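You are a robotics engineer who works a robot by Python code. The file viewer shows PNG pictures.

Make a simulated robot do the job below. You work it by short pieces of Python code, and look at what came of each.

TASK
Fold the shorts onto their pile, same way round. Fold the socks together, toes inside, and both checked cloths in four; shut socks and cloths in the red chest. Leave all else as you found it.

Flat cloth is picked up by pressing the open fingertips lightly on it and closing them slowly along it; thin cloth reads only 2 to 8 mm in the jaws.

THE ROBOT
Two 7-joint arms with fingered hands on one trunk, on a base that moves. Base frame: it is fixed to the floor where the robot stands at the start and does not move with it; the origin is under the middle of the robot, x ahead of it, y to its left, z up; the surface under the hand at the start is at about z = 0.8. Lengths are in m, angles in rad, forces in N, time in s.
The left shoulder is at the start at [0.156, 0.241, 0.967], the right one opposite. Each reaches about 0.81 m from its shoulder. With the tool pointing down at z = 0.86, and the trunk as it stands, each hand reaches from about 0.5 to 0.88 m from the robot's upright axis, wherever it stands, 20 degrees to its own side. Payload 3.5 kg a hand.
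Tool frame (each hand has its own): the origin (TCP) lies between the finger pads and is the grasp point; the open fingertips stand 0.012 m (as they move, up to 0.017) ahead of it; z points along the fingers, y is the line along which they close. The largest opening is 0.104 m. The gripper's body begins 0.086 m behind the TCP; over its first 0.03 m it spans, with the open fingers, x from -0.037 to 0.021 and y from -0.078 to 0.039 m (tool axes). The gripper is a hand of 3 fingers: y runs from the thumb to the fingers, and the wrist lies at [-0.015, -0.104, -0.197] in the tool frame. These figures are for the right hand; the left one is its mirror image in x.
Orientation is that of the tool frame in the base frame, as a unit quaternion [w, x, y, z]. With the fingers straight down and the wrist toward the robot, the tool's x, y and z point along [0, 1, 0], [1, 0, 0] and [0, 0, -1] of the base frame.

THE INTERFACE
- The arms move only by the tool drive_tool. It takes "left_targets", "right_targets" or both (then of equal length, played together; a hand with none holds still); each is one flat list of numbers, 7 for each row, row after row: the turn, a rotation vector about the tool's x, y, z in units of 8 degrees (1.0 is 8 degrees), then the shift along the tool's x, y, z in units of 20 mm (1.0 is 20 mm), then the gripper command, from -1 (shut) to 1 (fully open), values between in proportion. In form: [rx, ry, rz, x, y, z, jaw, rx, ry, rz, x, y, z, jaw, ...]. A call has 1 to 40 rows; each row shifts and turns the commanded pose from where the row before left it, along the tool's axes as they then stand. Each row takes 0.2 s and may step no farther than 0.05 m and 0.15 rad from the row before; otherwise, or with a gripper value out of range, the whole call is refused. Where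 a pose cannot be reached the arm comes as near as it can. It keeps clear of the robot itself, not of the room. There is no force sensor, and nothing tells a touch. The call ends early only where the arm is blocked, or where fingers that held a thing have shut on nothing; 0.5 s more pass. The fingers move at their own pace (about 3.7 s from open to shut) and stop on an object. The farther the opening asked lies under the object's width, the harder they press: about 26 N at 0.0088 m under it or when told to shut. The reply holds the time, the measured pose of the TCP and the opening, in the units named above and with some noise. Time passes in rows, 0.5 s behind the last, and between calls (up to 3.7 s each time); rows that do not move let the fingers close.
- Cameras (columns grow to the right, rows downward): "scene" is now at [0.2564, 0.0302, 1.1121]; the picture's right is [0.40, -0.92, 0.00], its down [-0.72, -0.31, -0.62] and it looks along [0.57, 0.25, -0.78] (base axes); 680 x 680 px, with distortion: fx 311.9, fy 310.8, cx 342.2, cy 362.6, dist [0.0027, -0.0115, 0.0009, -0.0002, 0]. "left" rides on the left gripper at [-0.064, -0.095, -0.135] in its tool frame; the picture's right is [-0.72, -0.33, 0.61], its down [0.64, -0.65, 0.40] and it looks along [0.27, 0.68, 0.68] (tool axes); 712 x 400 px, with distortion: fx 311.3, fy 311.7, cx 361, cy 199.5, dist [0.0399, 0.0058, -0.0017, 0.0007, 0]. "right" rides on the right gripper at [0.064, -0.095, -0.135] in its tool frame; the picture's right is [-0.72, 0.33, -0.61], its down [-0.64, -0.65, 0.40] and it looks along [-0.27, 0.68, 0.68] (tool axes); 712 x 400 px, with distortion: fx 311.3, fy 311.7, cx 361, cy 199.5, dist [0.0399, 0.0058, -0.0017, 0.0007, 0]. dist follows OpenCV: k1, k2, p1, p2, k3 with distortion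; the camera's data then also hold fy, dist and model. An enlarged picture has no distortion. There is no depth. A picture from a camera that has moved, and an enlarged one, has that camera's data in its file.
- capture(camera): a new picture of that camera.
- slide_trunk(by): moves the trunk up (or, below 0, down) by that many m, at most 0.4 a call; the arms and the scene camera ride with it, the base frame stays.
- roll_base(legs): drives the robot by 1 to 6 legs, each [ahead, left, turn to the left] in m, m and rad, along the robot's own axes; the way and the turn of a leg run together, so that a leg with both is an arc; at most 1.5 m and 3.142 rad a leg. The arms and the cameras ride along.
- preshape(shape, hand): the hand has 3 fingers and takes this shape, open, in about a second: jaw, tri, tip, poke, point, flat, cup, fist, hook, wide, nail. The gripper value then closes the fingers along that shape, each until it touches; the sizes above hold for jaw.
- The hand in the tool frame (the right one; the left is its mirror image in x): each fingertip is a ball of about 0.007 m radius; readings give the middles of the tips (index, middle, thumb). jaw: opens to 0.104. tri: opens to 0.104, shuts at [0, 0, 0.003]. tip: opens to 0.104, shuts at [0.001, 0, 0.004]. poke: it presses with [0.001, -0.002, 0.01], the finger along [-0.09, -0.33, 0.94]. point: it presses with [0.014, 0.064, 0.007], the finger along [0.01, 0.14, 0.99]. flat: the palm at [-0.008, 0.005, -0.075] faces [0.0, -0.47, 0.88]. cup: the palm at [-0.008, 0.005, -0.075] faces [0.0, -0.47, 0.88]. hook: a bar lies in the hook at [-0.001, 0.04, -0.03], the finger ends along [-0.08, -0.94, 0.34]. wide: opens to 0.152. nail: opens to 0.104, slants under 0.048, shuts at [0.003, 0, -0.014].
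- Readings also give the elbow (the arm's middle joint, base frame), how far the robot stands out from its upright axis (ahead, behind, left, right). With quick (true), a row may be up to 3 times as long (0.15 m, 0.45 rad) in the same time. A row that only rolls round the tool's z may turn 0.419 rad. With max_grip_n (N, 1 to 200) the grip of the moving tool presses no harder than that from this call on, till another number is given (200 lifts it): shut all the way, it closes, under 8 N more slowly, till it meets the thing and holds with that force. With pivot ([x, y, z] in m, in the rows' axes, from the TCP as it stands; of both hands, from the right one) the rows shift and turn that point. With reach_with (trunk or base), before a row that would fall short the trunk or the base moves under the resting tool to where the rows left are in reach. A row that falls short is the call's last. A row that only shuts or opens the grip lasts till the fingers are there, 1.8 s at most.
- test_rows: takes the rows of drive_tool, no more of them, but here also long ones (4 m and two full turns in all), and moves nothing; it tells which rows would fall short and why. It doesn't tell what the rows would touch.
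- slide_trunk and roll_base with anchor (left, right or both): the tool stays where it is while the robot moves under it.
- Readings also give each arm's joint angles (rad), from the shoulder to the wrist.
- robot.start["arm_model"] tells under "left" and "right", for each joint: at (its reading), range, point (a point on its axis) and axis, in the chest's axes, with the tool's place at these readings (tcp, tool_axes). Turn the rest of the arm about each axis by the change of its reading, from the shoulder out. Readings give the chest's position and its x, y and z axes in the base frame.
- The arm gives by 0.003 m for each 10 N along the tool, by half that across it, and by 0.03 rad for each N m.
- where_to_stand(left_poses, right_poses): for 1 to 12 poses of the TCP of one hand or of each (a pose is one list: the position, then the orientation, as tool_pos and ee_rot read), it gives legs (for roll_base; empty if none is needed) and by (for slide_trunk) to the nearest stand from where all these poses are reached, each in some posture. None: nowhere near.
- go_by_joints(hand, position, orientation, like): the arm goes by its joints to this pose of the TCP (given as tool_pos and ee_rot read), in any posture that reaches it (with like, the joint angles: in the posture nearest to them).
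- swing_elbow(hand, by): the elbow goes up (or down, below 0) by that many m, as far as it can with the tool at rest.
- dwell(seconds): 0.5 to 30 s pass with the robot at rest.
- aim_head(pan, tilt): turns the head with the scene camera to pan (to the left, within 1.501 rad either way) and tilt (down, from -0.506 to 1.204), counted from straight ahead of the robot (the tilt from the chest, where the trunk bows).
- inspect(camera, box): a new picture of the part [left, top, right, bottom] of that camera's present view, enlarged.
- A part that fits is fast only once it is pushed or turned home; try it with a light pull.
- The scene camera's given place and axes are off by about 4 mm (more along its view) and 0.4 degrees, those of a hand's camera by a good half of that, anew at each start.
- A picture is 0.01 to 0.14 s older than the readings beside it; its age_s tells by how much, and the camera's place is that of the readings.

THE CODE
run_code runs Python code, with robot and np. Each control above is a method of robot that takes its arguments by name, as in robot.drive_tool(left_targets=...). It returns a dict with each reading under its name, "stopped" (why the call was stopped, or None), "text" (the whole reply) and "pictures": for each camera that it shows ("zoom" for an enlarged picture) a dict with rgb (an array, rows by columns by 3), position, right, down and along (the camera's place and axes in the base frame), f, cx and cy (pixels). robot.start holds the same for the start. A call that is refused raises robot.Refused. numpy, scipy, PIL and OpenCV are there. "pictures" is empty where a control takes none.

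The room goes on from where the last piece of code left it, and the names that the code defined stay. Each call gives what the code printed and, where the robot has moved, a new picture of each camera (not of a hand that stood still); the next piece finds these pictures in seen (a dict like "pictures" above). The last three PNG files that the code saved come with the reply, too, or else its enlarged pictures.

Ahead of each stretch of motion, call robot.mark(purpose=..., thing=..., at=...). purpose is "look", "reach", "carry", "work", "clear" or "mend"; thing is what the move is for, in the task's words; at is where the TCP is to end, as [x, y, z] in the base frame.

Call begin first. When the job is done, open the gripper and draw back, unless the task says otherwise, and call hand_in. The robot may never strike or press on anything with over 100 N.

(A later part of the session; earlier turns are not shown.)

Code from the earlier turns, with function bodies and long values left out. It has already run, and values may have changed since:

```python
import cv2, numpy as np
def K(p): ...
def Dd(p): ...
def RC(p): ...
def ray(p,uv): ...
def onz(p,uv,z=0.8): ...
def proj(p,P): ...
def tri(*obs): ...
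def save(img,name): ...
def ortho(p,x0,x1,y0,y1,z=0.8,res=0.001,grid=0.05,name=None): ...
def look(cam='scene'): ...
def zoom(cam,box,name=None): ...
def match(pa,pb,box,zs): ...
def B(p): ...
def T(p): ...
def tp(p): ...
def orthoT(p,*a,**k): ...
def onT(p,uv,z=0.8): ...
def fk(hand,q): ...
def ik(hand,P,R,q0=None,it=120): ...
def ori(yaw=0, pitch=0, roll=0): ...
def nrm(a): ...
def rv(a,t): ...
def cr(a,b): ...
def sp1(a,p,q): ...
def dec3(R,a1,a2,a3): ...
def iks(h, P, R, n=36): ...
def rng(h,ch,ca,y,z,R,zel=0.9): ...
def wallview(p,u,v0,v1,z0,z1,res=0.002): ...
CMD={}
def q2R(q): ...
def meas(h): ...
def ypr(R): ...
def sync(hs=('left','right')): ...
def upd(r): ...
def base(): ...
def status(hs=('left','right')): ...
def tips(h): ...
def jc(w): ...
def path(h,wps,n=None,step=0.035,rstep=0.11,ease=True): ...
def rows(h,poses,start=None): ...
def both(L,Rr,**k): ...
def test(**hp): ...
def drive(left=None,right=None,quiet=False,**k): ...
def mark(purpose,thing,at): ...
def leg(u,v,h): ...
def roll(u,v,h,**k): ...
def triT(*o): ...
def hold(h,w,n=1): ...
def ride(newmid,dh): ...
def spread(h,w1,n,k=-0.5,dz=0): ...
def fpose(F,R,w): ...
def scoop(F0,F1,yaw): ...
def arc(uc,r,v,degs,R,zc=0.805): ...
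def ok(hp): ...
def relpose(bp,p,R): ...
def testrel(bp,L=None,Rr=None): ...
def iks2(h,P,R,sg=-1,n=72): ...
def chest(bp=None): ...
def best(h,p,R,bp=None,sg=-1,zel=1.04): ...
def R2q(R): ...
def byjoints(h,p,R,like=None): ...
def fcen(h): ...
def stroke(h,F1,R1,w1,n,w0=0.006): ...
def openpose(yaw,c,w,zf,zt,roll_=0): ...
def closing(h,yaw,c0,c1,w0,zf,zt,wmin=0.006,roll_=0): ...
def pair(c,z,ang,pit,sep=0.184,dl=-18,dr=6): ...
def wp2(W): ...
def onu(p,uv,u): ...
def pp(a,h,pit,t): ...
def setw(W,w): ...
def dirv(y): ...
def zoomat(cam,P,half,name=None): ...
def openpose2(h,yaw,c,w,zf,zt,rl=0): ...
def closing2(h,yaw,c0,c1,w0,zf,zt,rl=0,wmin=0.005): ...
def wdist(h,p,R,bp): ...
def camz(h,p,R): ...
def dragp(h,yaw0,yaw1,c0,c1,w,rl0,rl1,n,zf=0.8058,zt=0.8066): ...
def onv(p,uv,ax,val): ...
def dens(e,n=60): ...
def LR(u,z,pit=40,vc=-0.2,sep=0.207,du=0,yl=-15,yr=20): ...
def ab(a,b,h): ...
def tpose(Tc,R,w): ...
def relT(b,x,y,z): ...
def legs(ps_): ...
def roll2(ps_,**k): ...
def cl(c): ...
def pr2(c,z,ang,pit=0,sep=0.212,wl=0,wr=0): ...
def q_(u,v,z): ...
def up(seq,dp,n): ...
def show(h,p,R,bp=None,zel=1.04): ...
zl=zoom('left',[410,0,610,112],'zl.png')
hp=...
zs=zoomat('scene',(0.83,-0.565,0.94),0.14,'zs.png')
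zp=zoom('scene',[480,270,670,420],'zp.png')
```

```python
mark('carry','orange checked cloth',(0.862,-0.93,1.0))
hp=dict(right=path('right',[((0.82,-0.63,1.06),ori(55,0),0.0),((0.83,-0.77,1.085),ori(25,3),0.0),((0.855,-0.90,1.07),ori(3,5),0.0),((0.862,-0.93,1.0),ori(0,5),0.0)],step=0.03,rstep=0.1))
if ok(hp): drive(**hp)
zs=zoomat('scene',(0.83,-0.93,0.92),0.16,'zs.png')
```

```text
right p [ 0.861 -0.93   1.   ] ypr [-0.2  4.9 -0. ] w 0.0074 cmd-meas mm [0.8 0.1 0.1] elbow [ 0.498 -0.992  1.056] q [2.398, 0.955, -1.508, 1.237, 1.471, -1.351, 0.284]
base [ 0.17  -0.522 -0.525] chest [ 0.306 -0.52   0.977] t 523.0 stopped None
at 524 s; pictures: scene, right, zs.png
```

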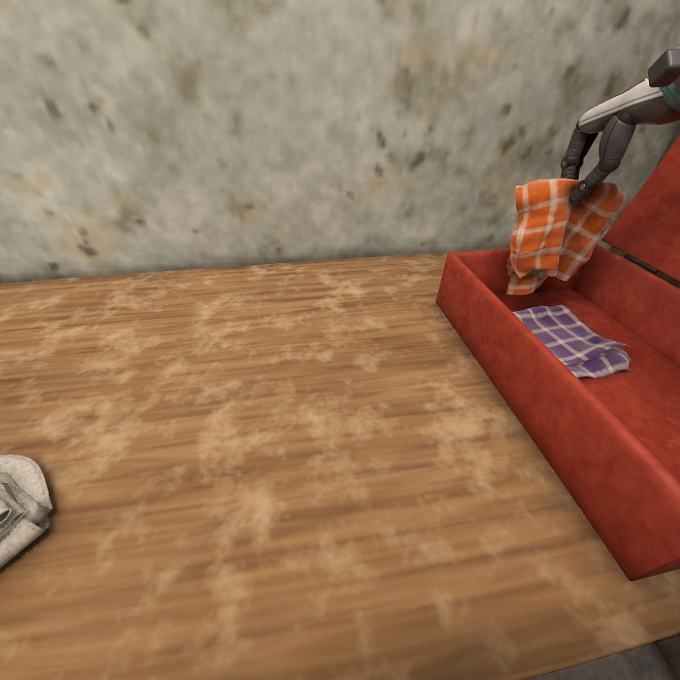

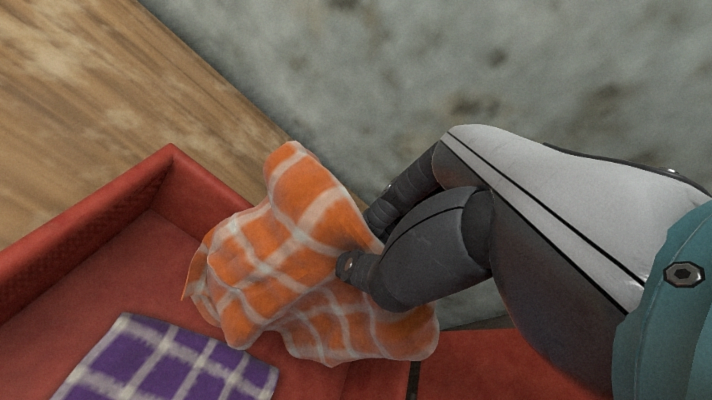

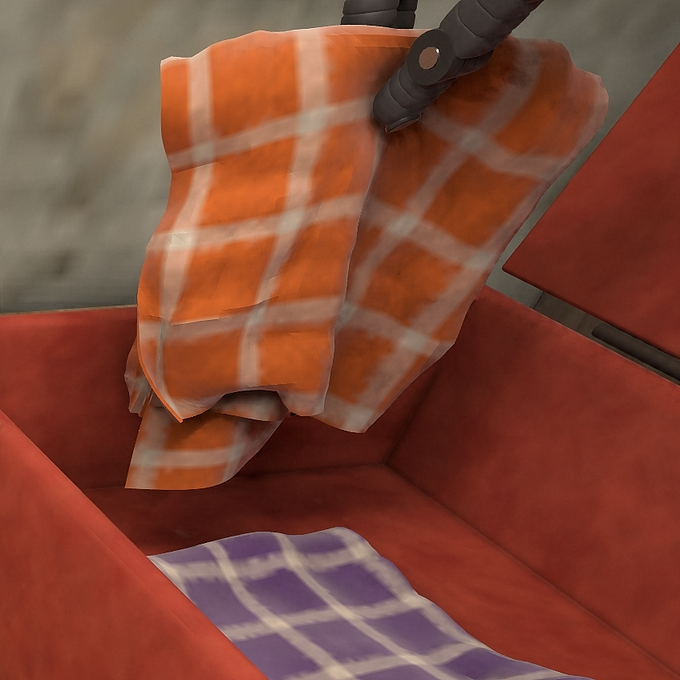

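```python
zr=zoom('right',[130,130,480,399],'zr.png')
pr=look('right')
for a,b in [((125,488),(181,299)),((362,432),(330,367)),((322,415),(237,350)),((162,60),(290,141)),((605,90),(436,345)),((180,421),(218,230))]:
    print(a,triT((zs,a),(pr,b)))
```

```text
(125, 488) (array([ 0.851, -0.882,  0.852]), array([0., 0.]))
(362, 432) (array([ 0.873, -1.021,  0.853]), array([7.4, 7.4]))
(322, 415) (array([ 0.825, -0.931,  0.896]), array([2.8, 2.8]))
(162, 60) (array([ 0.897, -0.864,  1.006]), array([0.5, 0.5]))
(605, 90) (array([ 0.849, -1.003,  1.003]), array([2.4, 2.4]))
(180, 421) (array([ 0.868, -0.881,  0.892]), array([24.4, 24.4]))
at 524 s; pictures: zr.png
```

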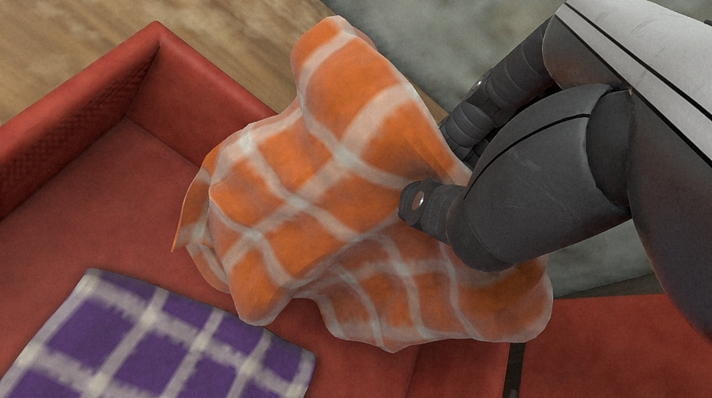

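```python
show('right',(0.72,-0.93,0.85),ori(10,15))
mark('carry','orange checked cloth',(0.72,-0.93,0.852))
hp=dict(right=path('right',[((0.842,-0.93,0.965),ori(6,7),0.0),((0.805,-0.93,0.925),ori(10,10),0.0),((0.76,-0.93,0.882),ori(10,13),0.0),((0.72,-0.93,0.852),ori(10,15),0.0)],step=0.018))
if ok(hp): drive(**hp)
zs=zoomat('scene',(0.76,-0.93,0.85),0.16,'zs.png')
```

```text
[ 0.72 -0.93  0.85] [10. 15. -0.] wd 0.331 ('q', array([ 1.78,  1.69, -1.26,  2.14,  1.38, -0.81,  0.37]), 'el', array([ 0.311, -1.063,  0.98 ]), 'mg', np.float64(0.38))
right p [ 0.719 -0.93   0.852] ypr [ 9.9 14.8 -0. ] w 0.0074 cmd-meas mm [ 0.6  0.  -0.1] elbow [ 0.313 -1.064  0.97 ] q [2.082, 1.686, -1.518, 2.136, 1.37, -0.862, 0.36]
base [ 0.17  -0.522 -0.525] chest [ 0.306 -0.52   0.977] t 527.0 stopped None
at 527 s; pictures: scene, right, zs.png
```

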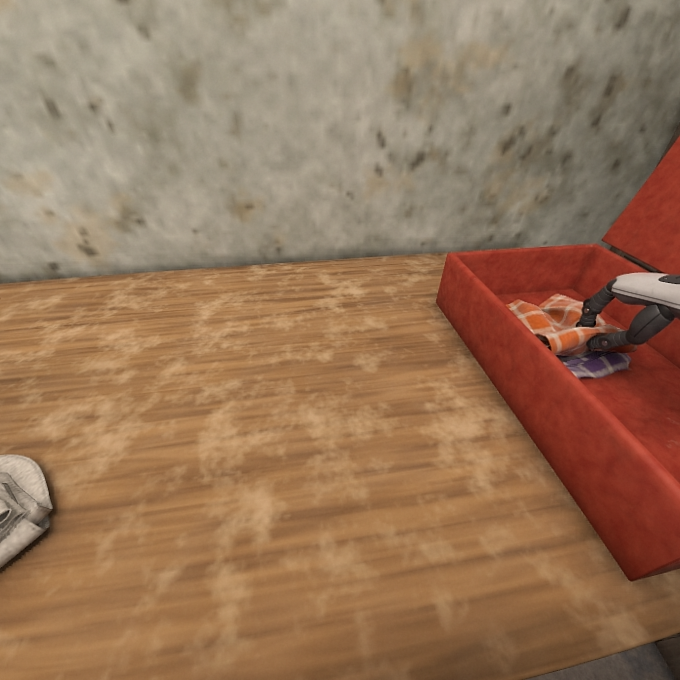

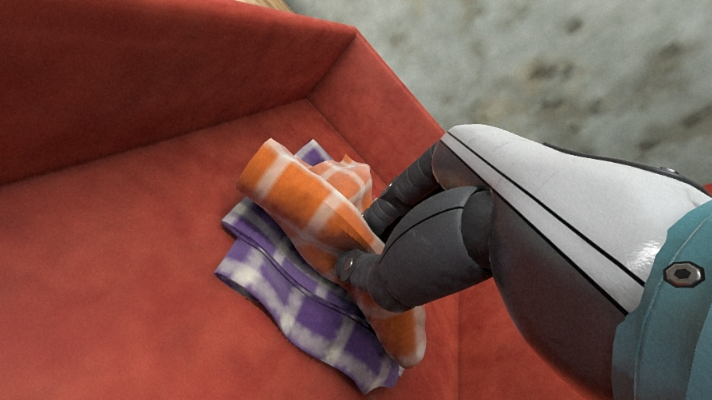

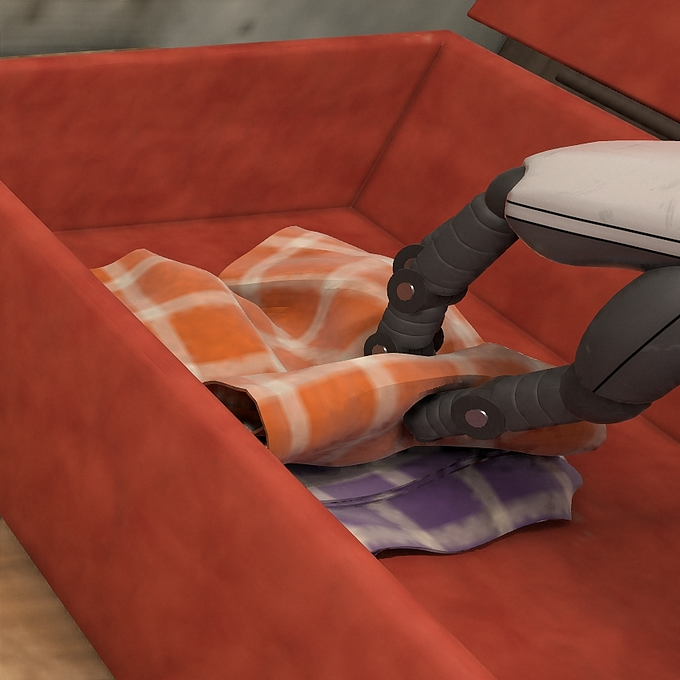

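```python
F=fcen('right');print(F)
mark('clear','orange checked cloth',(0.67,-0.935,0.97))
Rr=stroke('right',(0.697,-0.934,0.853),ori(10,2),0.05,8)
p,R,w=Rr[-1]
CM=CMD['right'];CMD['right']=Rr[-1]
Rr=Rr+path('right',[(p+[0.0,0,0.05],ori(10,2),0.05),(p+[0.0,0.0,0.12],ori(5,2),0.05)],step=0.03)
CMD['right']=CM
hp=dict(right=Rr)
if ok(hp): drive(**hp)
zs=zoomat('scene',(0.76,-0.93,0.85),0.16,'zs.png')
```

```text
[ 0.726 -0.929  0.849]
right p [ 0.665 -0.94   0.976] ypr [5.1 2.  0.2] w 0.0497 cmd-meas mm [ 0.6  0.1 -0.1] elbow [ 0.358 -1.061  0.995] q [2.339, 1.51, -1.232, 1.97, 1.628, -1.587, 0.386]
base [ 0.17  -0.522 -0.64 ] chest [ 0.306 -0.52   0.977] t 530.1 stopped None
at 530 s; pictures: scene, right, zs.png
```

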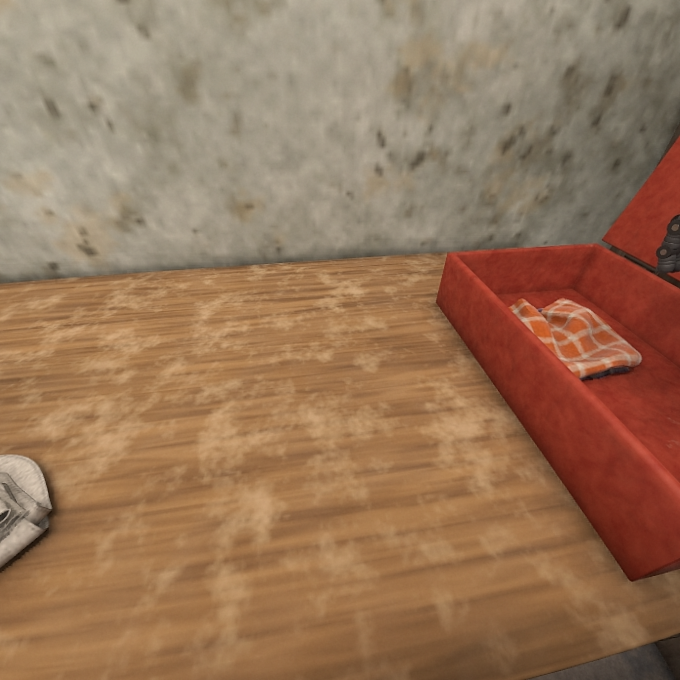

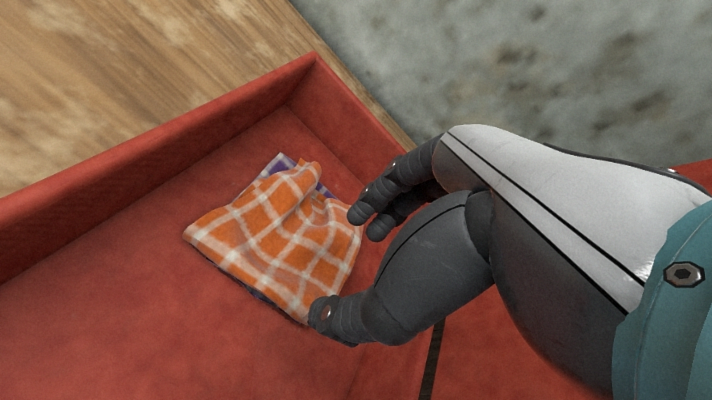

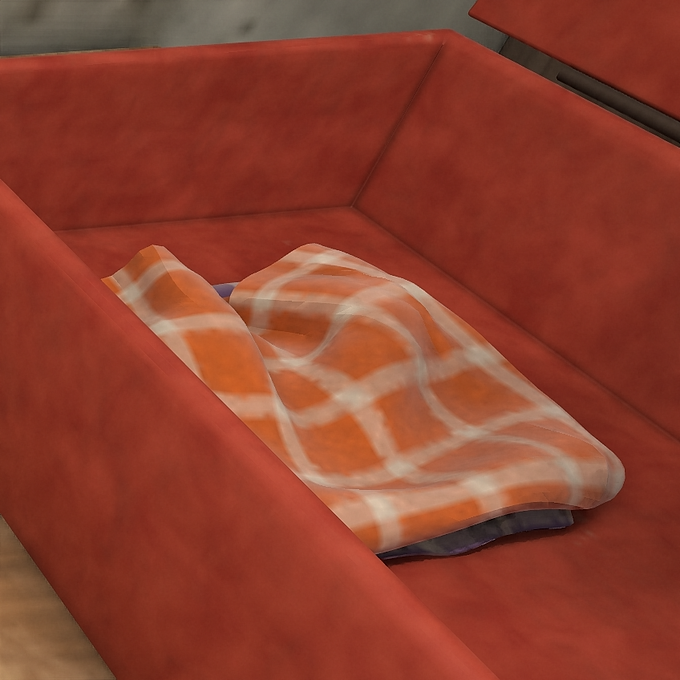

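```python
zr=zoom('right',[110,130,470,340],'zr.png')
o=orthoT(zr,0.62,0.92,-1.08,-0.8,z=0.84,res=0.0005,grid=0.02,name='o.png')
for a,b in [((158,246),(414,60)),((310,245),(497,195)),((345,400),(345,205)),((481,352),(432,288))]:
    print(a,triT((zs,a),(zr,b)))
```

```text
(158, 246) (array([ 0.836, -0.9  ,  0.854]), array([3.5, 3.5]))
(310, 245) (array([ 0.851, -1.006,  0.822]), array([9.2, 9.2]))
(345, 400) (array([ 0.74 , -0.925,  0.838]), array([0.1, 0.1]))
(481, 352) (array([ 0.742, -0.988,  0.844]), array([7.7, 7.7]))
at 530 s; pictures: zr.png, o.png
```

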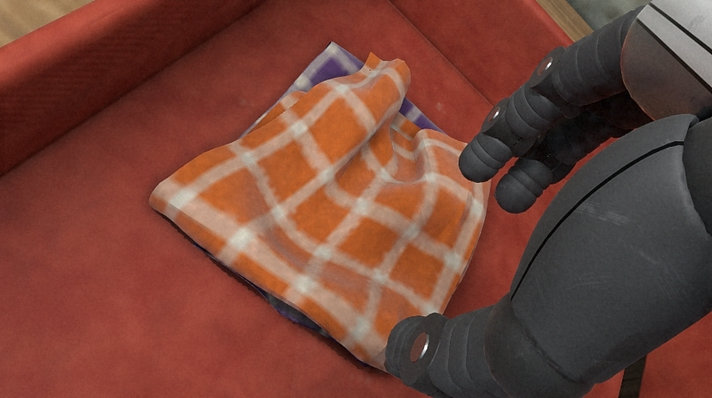

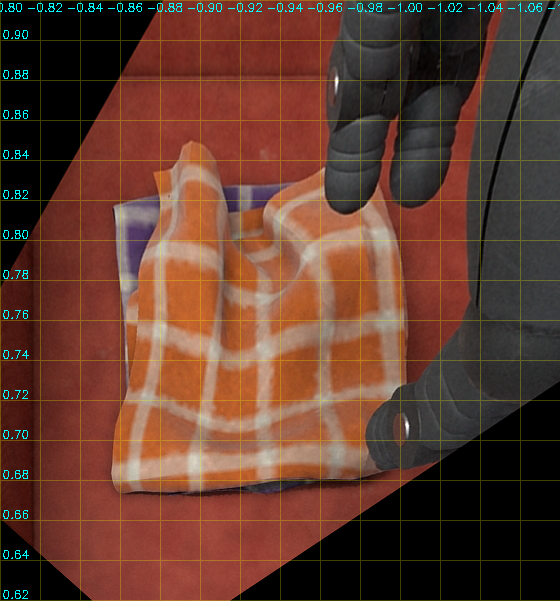

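```python
zr2=zoom('right',[215,140,365,225],'zr.png')
zs2=zoom('scene',[500,280,610,370],'zs.png')
```

```text
at 530 s; pictures: zr.png, zs.png
```

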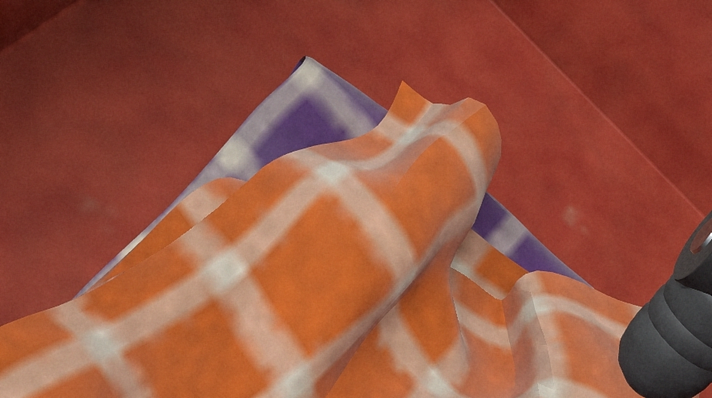

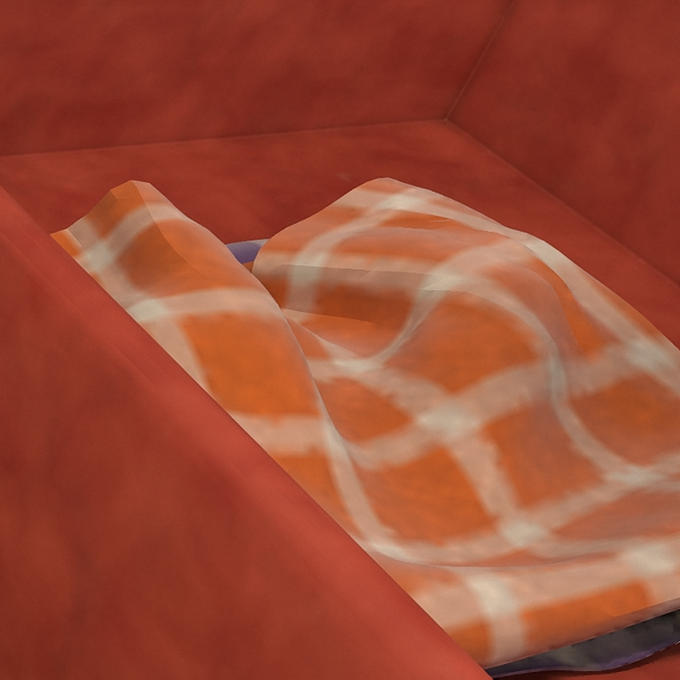

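```python
pairs=[((150,312),(zr2,(330,172))),((97,256),(zr2,(418,130))),((133,181),(zr2,(470,98))),((310,430),(zr,(275,215))),((440,420),(zr,(345,205)))]
for a,(p2,b) in pairs: print(a,triT((zs2,a),(p2,b)))
for a,b in [((440,420),(362,208)),((440,420),(322,178)),((345,365),(385,174)),((440,278),(432,178)),((555,380),(418,228)),((640,355),(459,255)),((400,203),(425,133)),((310,430),(327,176)),((520,532),(322,254)),((645,475),(385,275))]:
    print(a,b,triT((zs2,a),(zr,b)))
```

```text
(150, 312) (array([ 0.792, -0.881,  0.842]), array([1.2, 1.2]))
(97, 256) (array([ 0.826, -0.888,  0.837]), array([2., 2.]))
(133, 181) (array([ 0.827, -0.892,  0.858]), array([0.8, 0.8]))
(310, 430) (array([ 0.728, -0.897,  0.834]), array([15.5, 15.5]))
(440, 420) (array([ 0.739, -0.925,  0.84 ]), array([0.5, 0.5]))
(440, 420) (362, 208) (array([ 0.747, -0.934,  0.834]), array([0.8, 0.8]))
(440, 420) (322, 178) (array([ 0.728, -0.906,  0.855]), array([2.8, 2.8]))
(345, 365) (385, 174) (array([ 0.779, -0.934,  0.828]), array([1.4, 1.4]))
(440, 278) (432, 178) (array([ 0.784, -0.953,  0.85 ]), array([1.1, 1.1]))
(555, 380) (418, 228) (array([ 0.754, -0.965,  0.841]), array([3.9, 3.9]))
(640, 355) (459, 255) (array([ 0.76 , -0.995,  0.84 ]), array([3.7, 3.7]))
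(400, 203) (425, 133) (array([ 0.784, -0.929,  0.874]), array([0.3, 0.3]))
(310, 430) (327, 176) (array([ 0.755, -0.909,  0.826]), array([0.9, 0.9]))
(520, 532) (322, 254) (array([ 0.715, -0.934,  0.826]), array([1.5, 1.5]))
(645, 475) (385, 275) (array([ 0.722, -0.966,  0.836]), array([3.4, 3.4]))
at 530 s; pictures: none, as the robot has not moved
```

```python
cS=np.array([0.787,-0.924])
pS,RS,_=openpose(85,cS,0.012,0.8385,0.8385)
show('right',pS,RS); show('right',pS+[0,0,0.04],RS)
mark('reach','orange checked cloth',pS)
hp=dict(right=path('right',[((0.735,-0.925,0.95),ori(50,1),0.012),(pS+[0,0,0.04],RS,0.012)]))
if ok(hp): drive(**hp)
print(tips('right'))
zs=zoomat('scene',(0.78,-0.95,0.88),0.17,'zs.png')
```

```text
[ 0.787 -0.924  0.842] [85.  2.  0.] wd 0.55 ('q', array([ 2.11,  0.94, -1.61,  0.88,  2.28, -1.66, -1.48]), 'el', array([ 0.519, -0.989,  0.999]), 'mg', np.float64(0.35))
[ 0.787 -0.924  0.882] [85.  2.  0.] wd 0.556 ('q', array([ 2.16,  0.9 , -1.53,  0.81,  2.23, -1.76, -1.43]), 'el', array([ 0.525, -0.982,  1.012]), 'mg', np.float64(0.25))
right p [ 0.786 -0.924  0.882] ypr [84.9  2.7  0.3] w 0.0115 cmd-meas mm [1.  0.  0.5] elbow [ 0.528 -0.981  0.999] q [2.058, 0.892, -1.307, 0.81, 2.093, -1.812, -1.396]
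base [ 0.17  -0.522 -0.64 ] chest [ 0.305 -0.52   0.978] t 533.7 stopped None
[[ 0.781 -0.911  0.878]
 [ 0.798 -0.913  0.878]
 [ 0.784 -0.937  0.878]]
at 534 s; pictures: scene, right, zs.png
```

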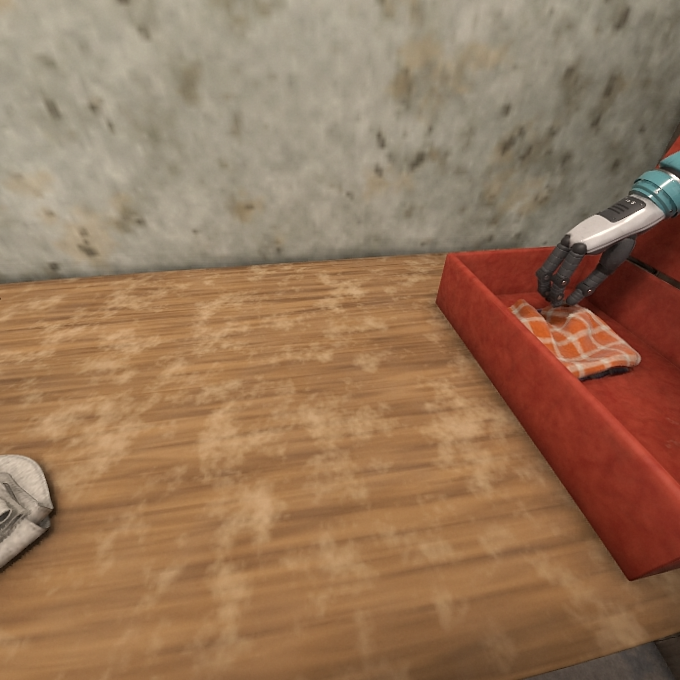

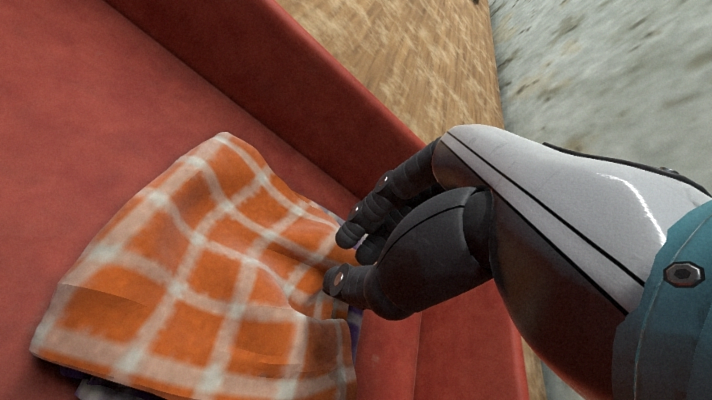

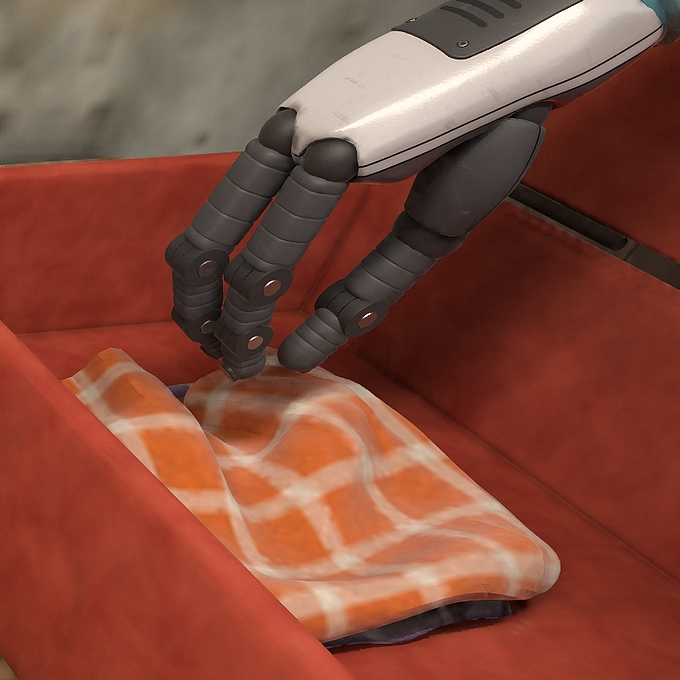

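```python
mark('work','orange checked cloth',pS)
seq=path('right',[(pS,RS,0.012)],step=0.014)
for w in np.linspace(0.012,0.09,15)[1:]:
    p,R,_=openpose(85,cS,w,0.8385,0.8385);seq.append((p,R,min(w+0.004,0.09)))
seq+= [seq[-1]]
p,R,w=seq[-1]
seq+=[(p+[0,0,d],R,w) for d in (0.006,0.018,0.032,0.04)]
hp=dict(right=seq)
if ok(hp): drive(**hp)
zs=zoomat('scene',(0.76,-0.93,0.85),0.16,'zs.png')
```

```text
right p [ 0.786 -0.924  0.882] ypr [84.8  0.9 -0.1] w 0.0904 cmd-meas mm [ 0.8 -0.  -0.3] elbow [ 0.527 -0.981  1.002] q [2.079, 0.899, -1.339, 0.838, 2.086, -1.798, -1.384]
base [ 0.17  -0.522 -0.525] chest [ 0.305 -0.52   0.978] t 539.5 stopped None
at 540 s; pictures: scene, right, zs.png
```

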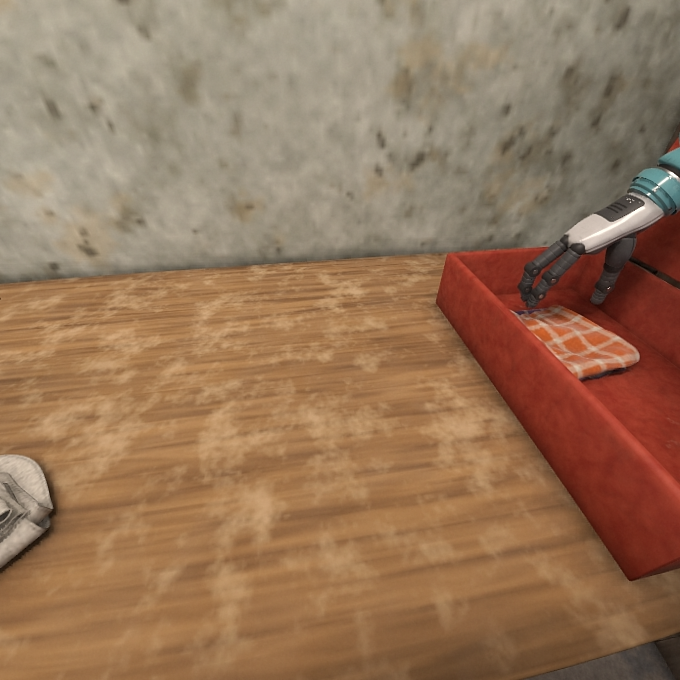

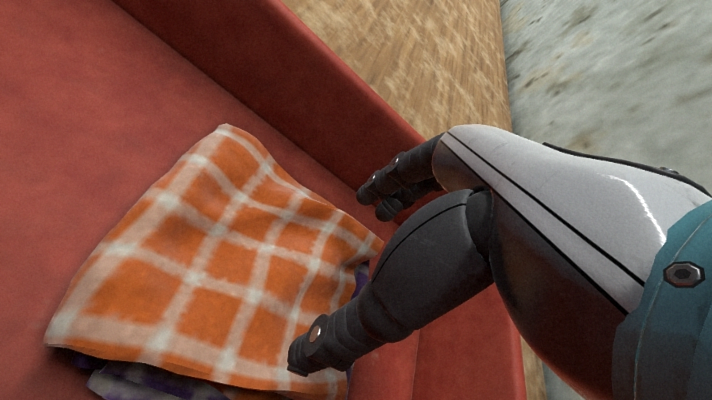

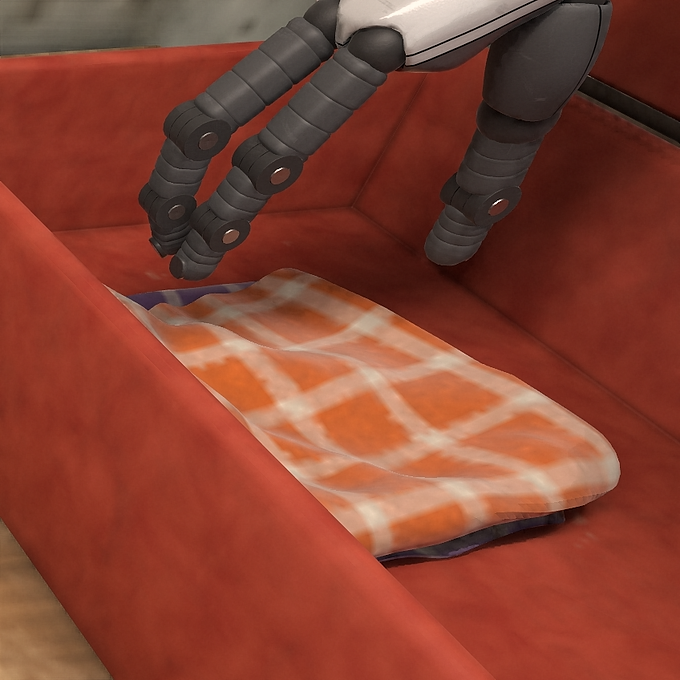

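```python
mark('clear','orange checked cloth',(0.72,-0.80,1.0))
hp=dict(right=path('right',[((0.775,-0.915,0.96),ori(65,0),0.104),((0.745,-0.80,1.0),ori(20,0),0.104)]))
if ok(hp): drive(**hp)
pr=look('right');save(pr['rgb'],'r.png')
mark('look','socks',(0.745,-0.80,1.0))
r=robot.aim_head(pan=0.6,tilt=0.85);upd(r)
zk=zoomat('scene',(0.60,-0.19,0.82),0.13,'zk.png')
```

```text
right p [ 0.744 -0.8    1.   ] ypr [20.1 -0.1 -0.1] w 0.0964 cmd-meas mm [ 0.9 -0.3  0.2] elbow [ 0.471 -1.01   1.057] q [2.457, 1.052, -1.438, 1.78, 1.682, -1.477, 0.428]
base [ 0.17  -0.522 -0.64 ] chest [ 0.306 -0.52   0.977] t 542.6 stopped None
at 545 s; pictures: scene, right, r.png, zk.png
```

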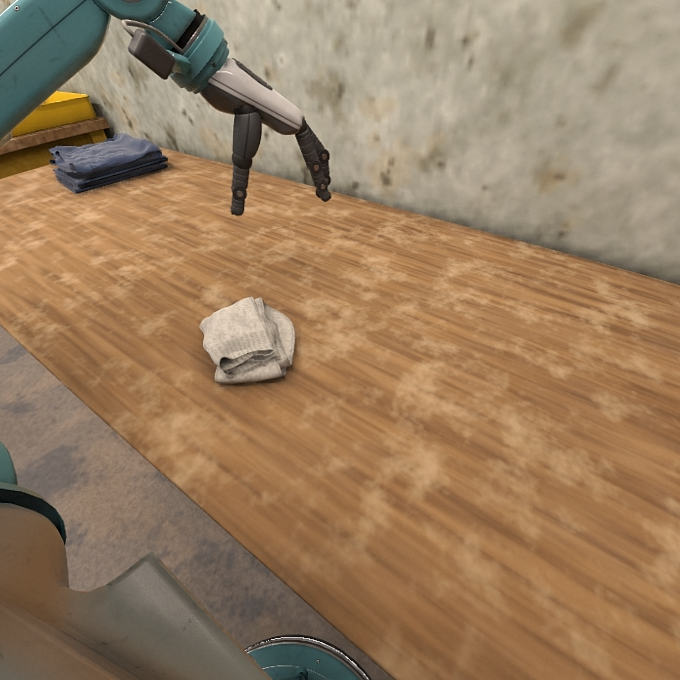

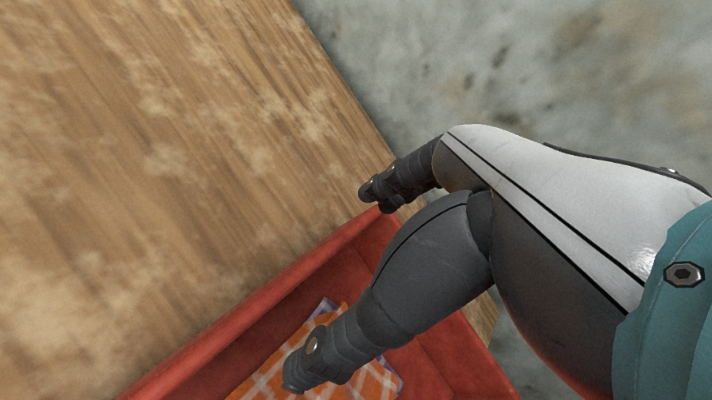

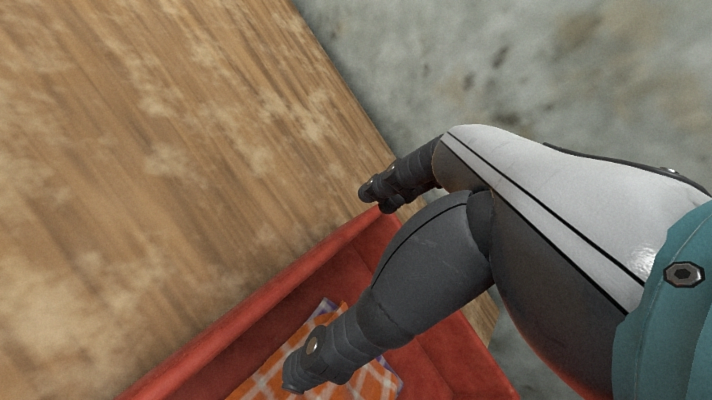

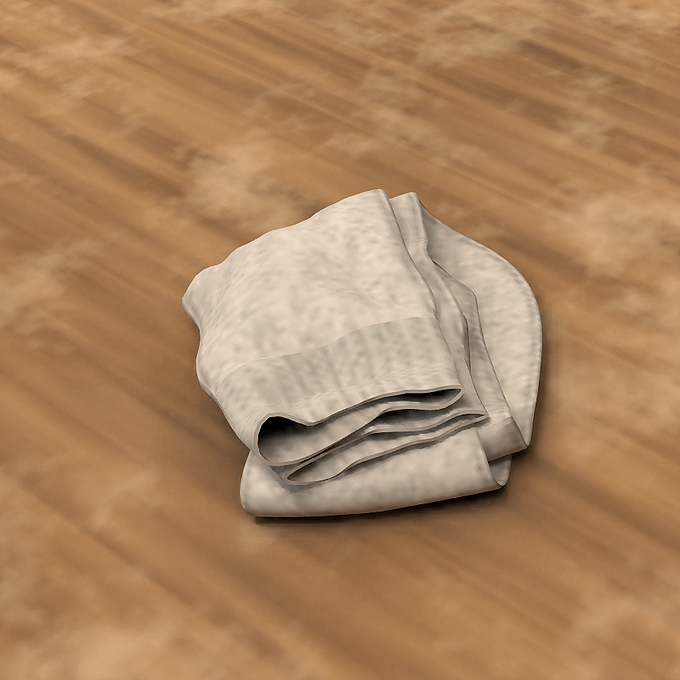

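```python
o=orthoT(zk,0.48,0.74,-0.32,-0.06,z=0.835,res=0.0004,grid=0.02,name='o.png')
o=orthoT(zk,0.48,0.74,-0.32,-0.06,z=0.806,res=0.0004,grid=0.02,name='o2.png')
zl=zoom('left',[500,250,712,400],'zl.png')
```

```text
at 547 s; pictures: o.png, o2.png, zl.png
```

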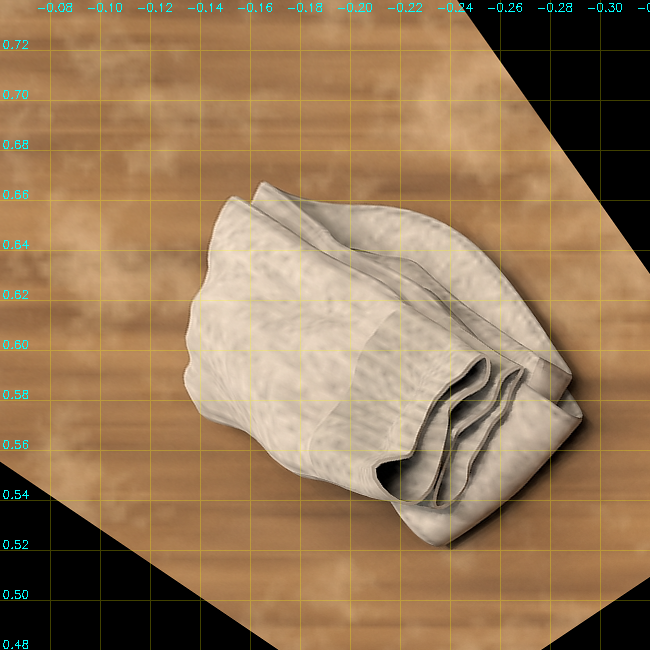

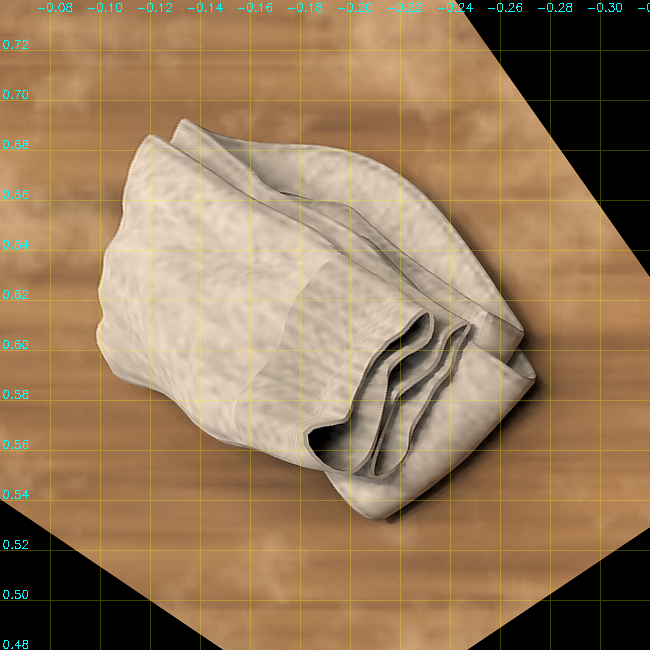

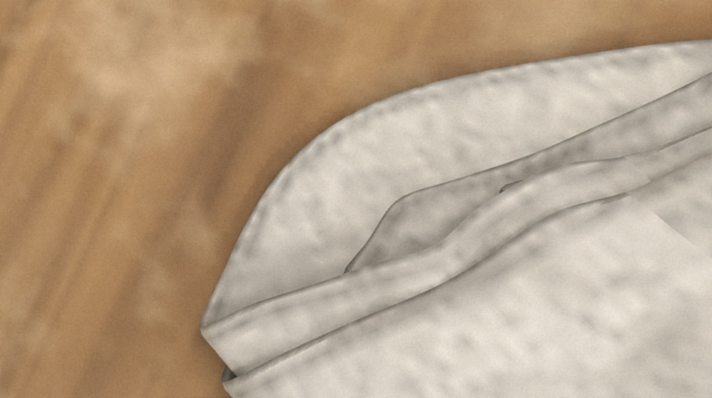

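```python
S4=(0.05,-0.48,0.0)
bp=S4
for p,R in [((0.565,-0.237,0.82),ori(50,10)),((0.58,-0.22,0.82),ori(50,35)),((0.58,-0.6,1.05),ori(30,10)),((0.64,-0.93,0.93),ori(0,10)),((0.56,-0.93,0.84),ori(0,10)),((0.56,-0.93,0.84),ori(45,10))]:
    show('right',p,R,bp)
```

```text
[ 0.565 -0.237  0.82 ] [50. 10. -0.] wd 0.464 ('q', array([ 2.03, -0.19, -1.55,  1.5 ,  0.98, -1.06,  1.  ]), 'el', array([ 0.494, -0.632,  0.991]), 'mg', np.float64(0.21))
[ 0.58 -0.22  0.82] [50. 35. -0.] wd 0.427 ('q', array([ 2.19, -0.17, -1.93,  1.7 ,  0.26, -0.85,  1.85]), 'el', array([ 0.491, -0.639,  1.028]), 'mg', np.float64(0.23))
[ 0.58 -0.6   1.05] [30. 10.  0.] wd 0.37 ('q', array([ 2.71,  0.83, -1.55,  1.97,  1.75, -1.26,  0.73]), 'el', array([ 0.367, -0.921,  1.123]), 'mg', np.float64(0.26))
[ 0.64 -0.93  0.93] [ 0. 10.  0.] wd 0.4 ('q', array([ 2.64,  1.47, -1.85,  1.83,  1.45, -1.18,  0.38]), 'el', array([ 0.253, -1.014,  1.   ]), 'mg', np.float64(0.33))
[ 0.56 -0.93  0.84] [ 0. 10.  0.] wd 0.319 ('q', array([ 2.1 ,  1.82, -1.52,  2.18,  1.33, -0.99,  0.44]), 'el', array([ 0.157, -1.016,  0.965]), 'mg', np.float64(0.33))
[ 0.56 -0.93  0.84] [45. 10.  0.] wd 0.421 ('q', array([ 2.03,  1.68, -1.48,  1.72,  2.17, -1.13, -0.83]), 'el', array([ 0.198, -1.02 ,  0.972]), 'mg', np.float64(0.7))
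at 547 s; pictures: none, as the robot has not moved
```

```python
S4=(0.05,-0.46,0.0)
FK=np.array([0.589,-0.208]);yawK=50
def sand(F,zf,w,zt=0.8078,yaw=yawK):
    pit=np.degrees(np.arcsin(min(0.9,(zf-zt+0.0012)/(w+0.015))))
    return fpose((F[0],F[1],zf),ori(yaw,pit),w)
pK,RK,wK=sand(FK,0.822,0.066)
print(pK,ypr(RK))
mark('reach','socks',pK)
roll2([S4])
hp=both([((0.62,0.0,0.96),ori(-50,0),0.104),((0.62,0.06,0.93),ori(-70,5),0.104)],[((0.60,-0.45,0.96),ori(38,5),0.066),(pK+[0,0,0.065],RK,0.066)])
if ok(hp): drive(**hp)
print(tips('right'))
zk=zoomat('scene',(0.60,-0.19,0.83),0.13,'zk.png')
zl=zoomat('left',(0.60,-0.19,0.83),0.08,'zl.png')
```

```text
[ 0.563 -0.239  0.818] [50. 11.  0.]
left p [ 0.616 -0.103  0.951] ypr [-29.2   0.1  -0.1] w 0.104 cmd-meas mm [0. 0. 0.] elbow [0.305 0.063 1.02 ] q [2.4, 1.281, -1.506, 1.763, 1.789, -1.377, 0.026]
right p [ 0.628 -0.732  1.   ] ypr [20.8  0.1 -0.1] w 0.0964 cmd-meas mm [0. 0. 0.] elbow [ 0.357 -0.946  1.057] q [2.457, 1.052, -1.438, 1.78, 1.682, -1.477, 0.424]
base [ 0.047 -0.458  0.277] chest [ 0.186 -0.458  0.977] t 548.8 stopped None
left p [0.62 0.06 0.93] ypr [-70.    4.9   0.1] w 0.104 cmd-meas mm [-0.2 -0.1 -0.4] elbow [0.376 0.024 1.03 ] q [2.265, 1.016, -1.419, 0.541, 2.073, -1.934, -1.449]
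right p [ 0.564 -0.239  0.883] ypr [49.9 10.7  0.1] w 0.0658 cmd-meas mm [-0.9 -0.1  0.1] elbow [ 0.487 -0.634  1.057] q [2.253, -0.113, -1.569, 1.562, 1.189, -1.005, 1.016]
base [ 0.047 -0.458  0.277] chest [ 0.185 -0.458  0.978] t 554.0 stopped None
[[ 0.585 -0.205  0.886]
 [ 0.599 -0.215  0.886]
 [ 0.538 -0.269  0.874]]
at 554 s; pictures: scene, right, left, zk.png, zl.png
```

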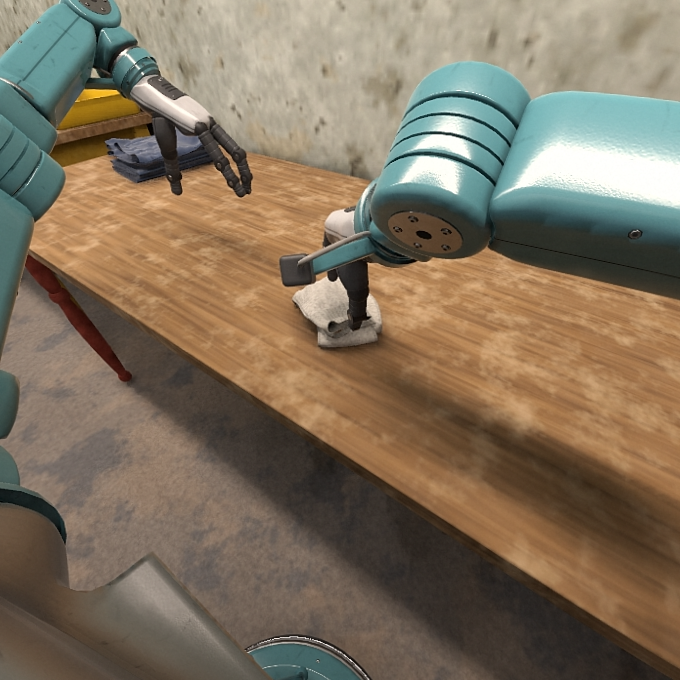

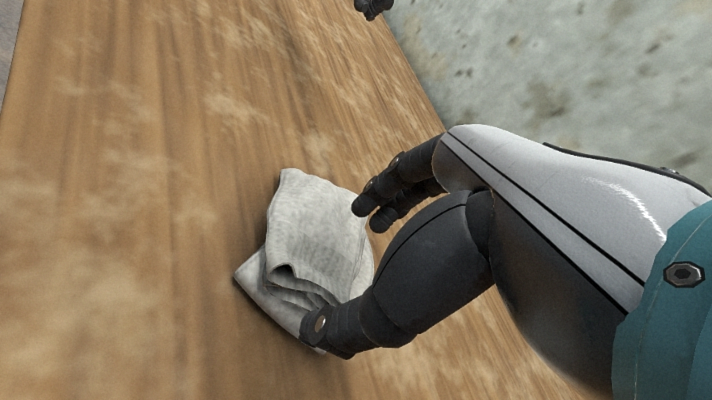

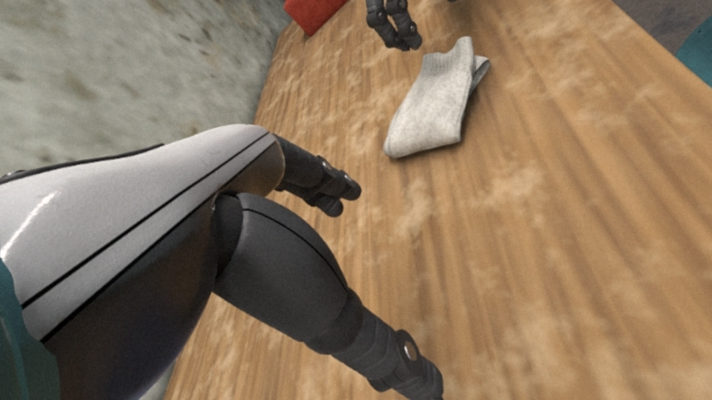

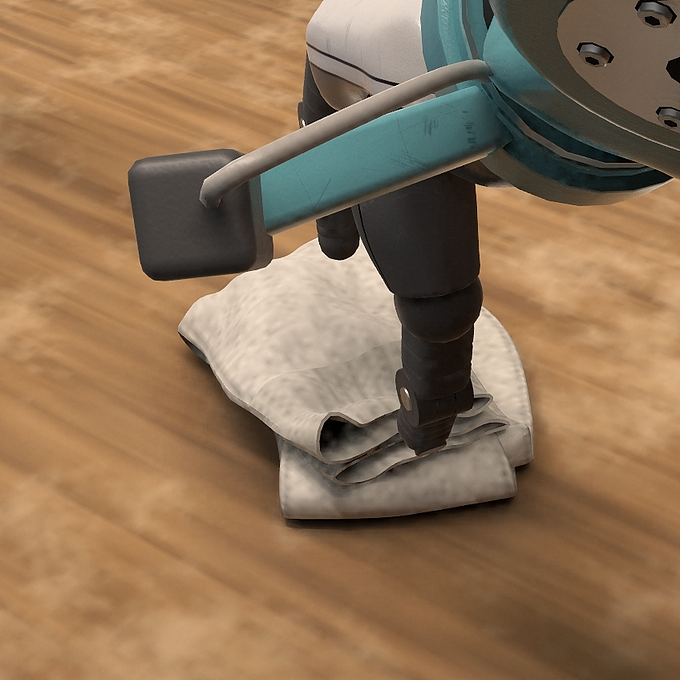

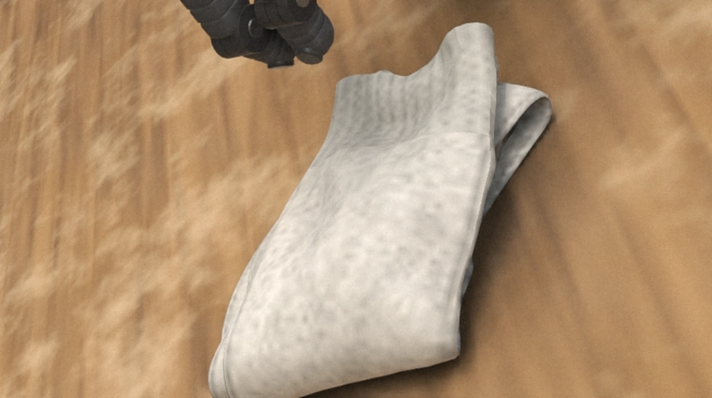

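```python
zr=zoom('right',[150,155,510,365],'zr.png')
pr=look('right')
print('toe fold near corner',triT((zl,(551,108)),(pr,(233,277))),triT((zk,(281,505)),(pr,(233,277))))
print('cuff top near',triT((zl,(478,22)),(pr,(285,264))),triT((zk,(335,412)),(pr,(287,264))))
print('cuff far corner',triT((zl,(337,80)),(zk,(492,398))))
print('spine near corner',triT((zl,(459,352)),(pr,(281,170))))
o=orthoT(zr,0.48,0.74,-0.32,-0.06,z=0.81,res=0.0004,grid=0.02,name='o.png')
o=orthoT(zr,0.48,0.74,-0.32,-0.06,z=0.84,res=0.0004,grid=0.02,name='o2.png')
```

```text
toe fold near corner (array([ 0.535, -0.215,  0.802]), array([1.9, 1.9])) (array([ 0.524, -0.222,  0.824]), array([2.3, 2.3]))
cuff top near (array([ 0.544, -0.224,  0.845]), array([4., 4.])) (array([ 0.542, -0.229,  0.856]), array([0.1, 0.1]))
cuff far corner (array([ 0.596, -0.258,  0.838]), array([0.4, 0.4]))
spine near corner (array([ 0.589, -0.118,  0.808]), array([2., 2.]))
at 554 s; pictures: zr.png, o.png, o2.png
```

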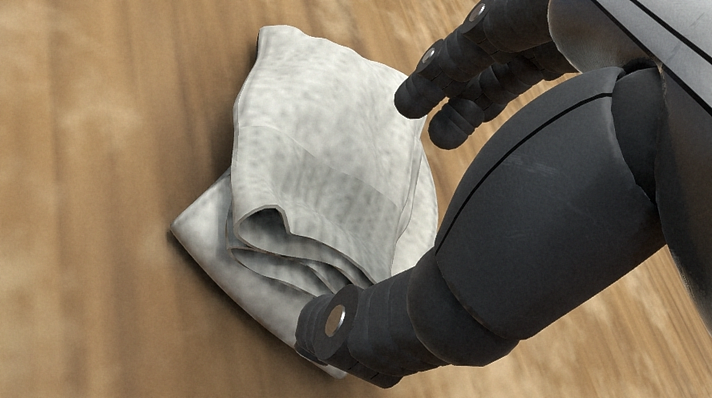

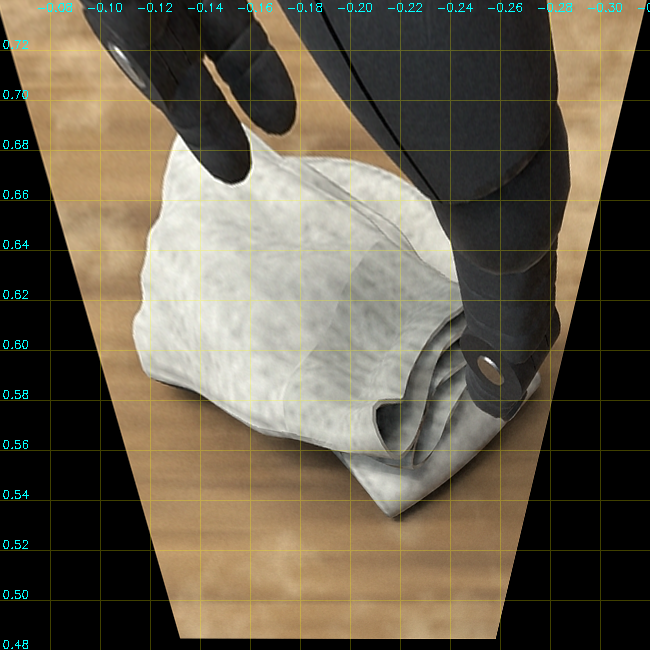

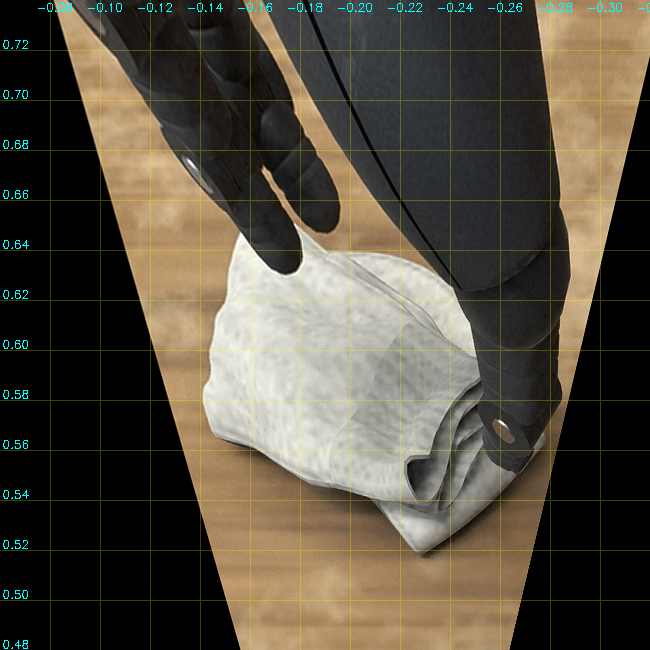

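```python
FK=np.array([0.593,-0.207])
pK,RK,wK=sand(FK,0.826,0.066)
mark('reach','socks',pK)
hp=dict(right=path('right',[(pK,RK,0.066)],step=0.014))
if ok(hp): drive(**hp)
print(tips('right'))
zl=zoomat('left',(0.59,-0.21,0.83),0.08,'zl.png')
zr=zoom('right',[150,125,510,395],'zr.png')
```

```text
right p [ 0.567 -0.238  0.822] ypr [49.9 13.7  0.1] w 0.0655 cmd-meas mm [-0.   0.1 -1.4] elbow [ 0.499 -0.639  1.002] q [2.068, -0.098, -1.613, 1.637, 0.906, -1.0, 1.119]
base [ 0.05  -0.459  0.277] chest [ 0.185 -0.458  0.978] t 555.7 stopped None
[[ 0.588 -0.204  0.827]
 [ 0.602 -0.214  0.827]
 [ 0.542 -0.267  0.81 ]]
at 556 s; pictures: scene, right, zl.png, zr.png
```

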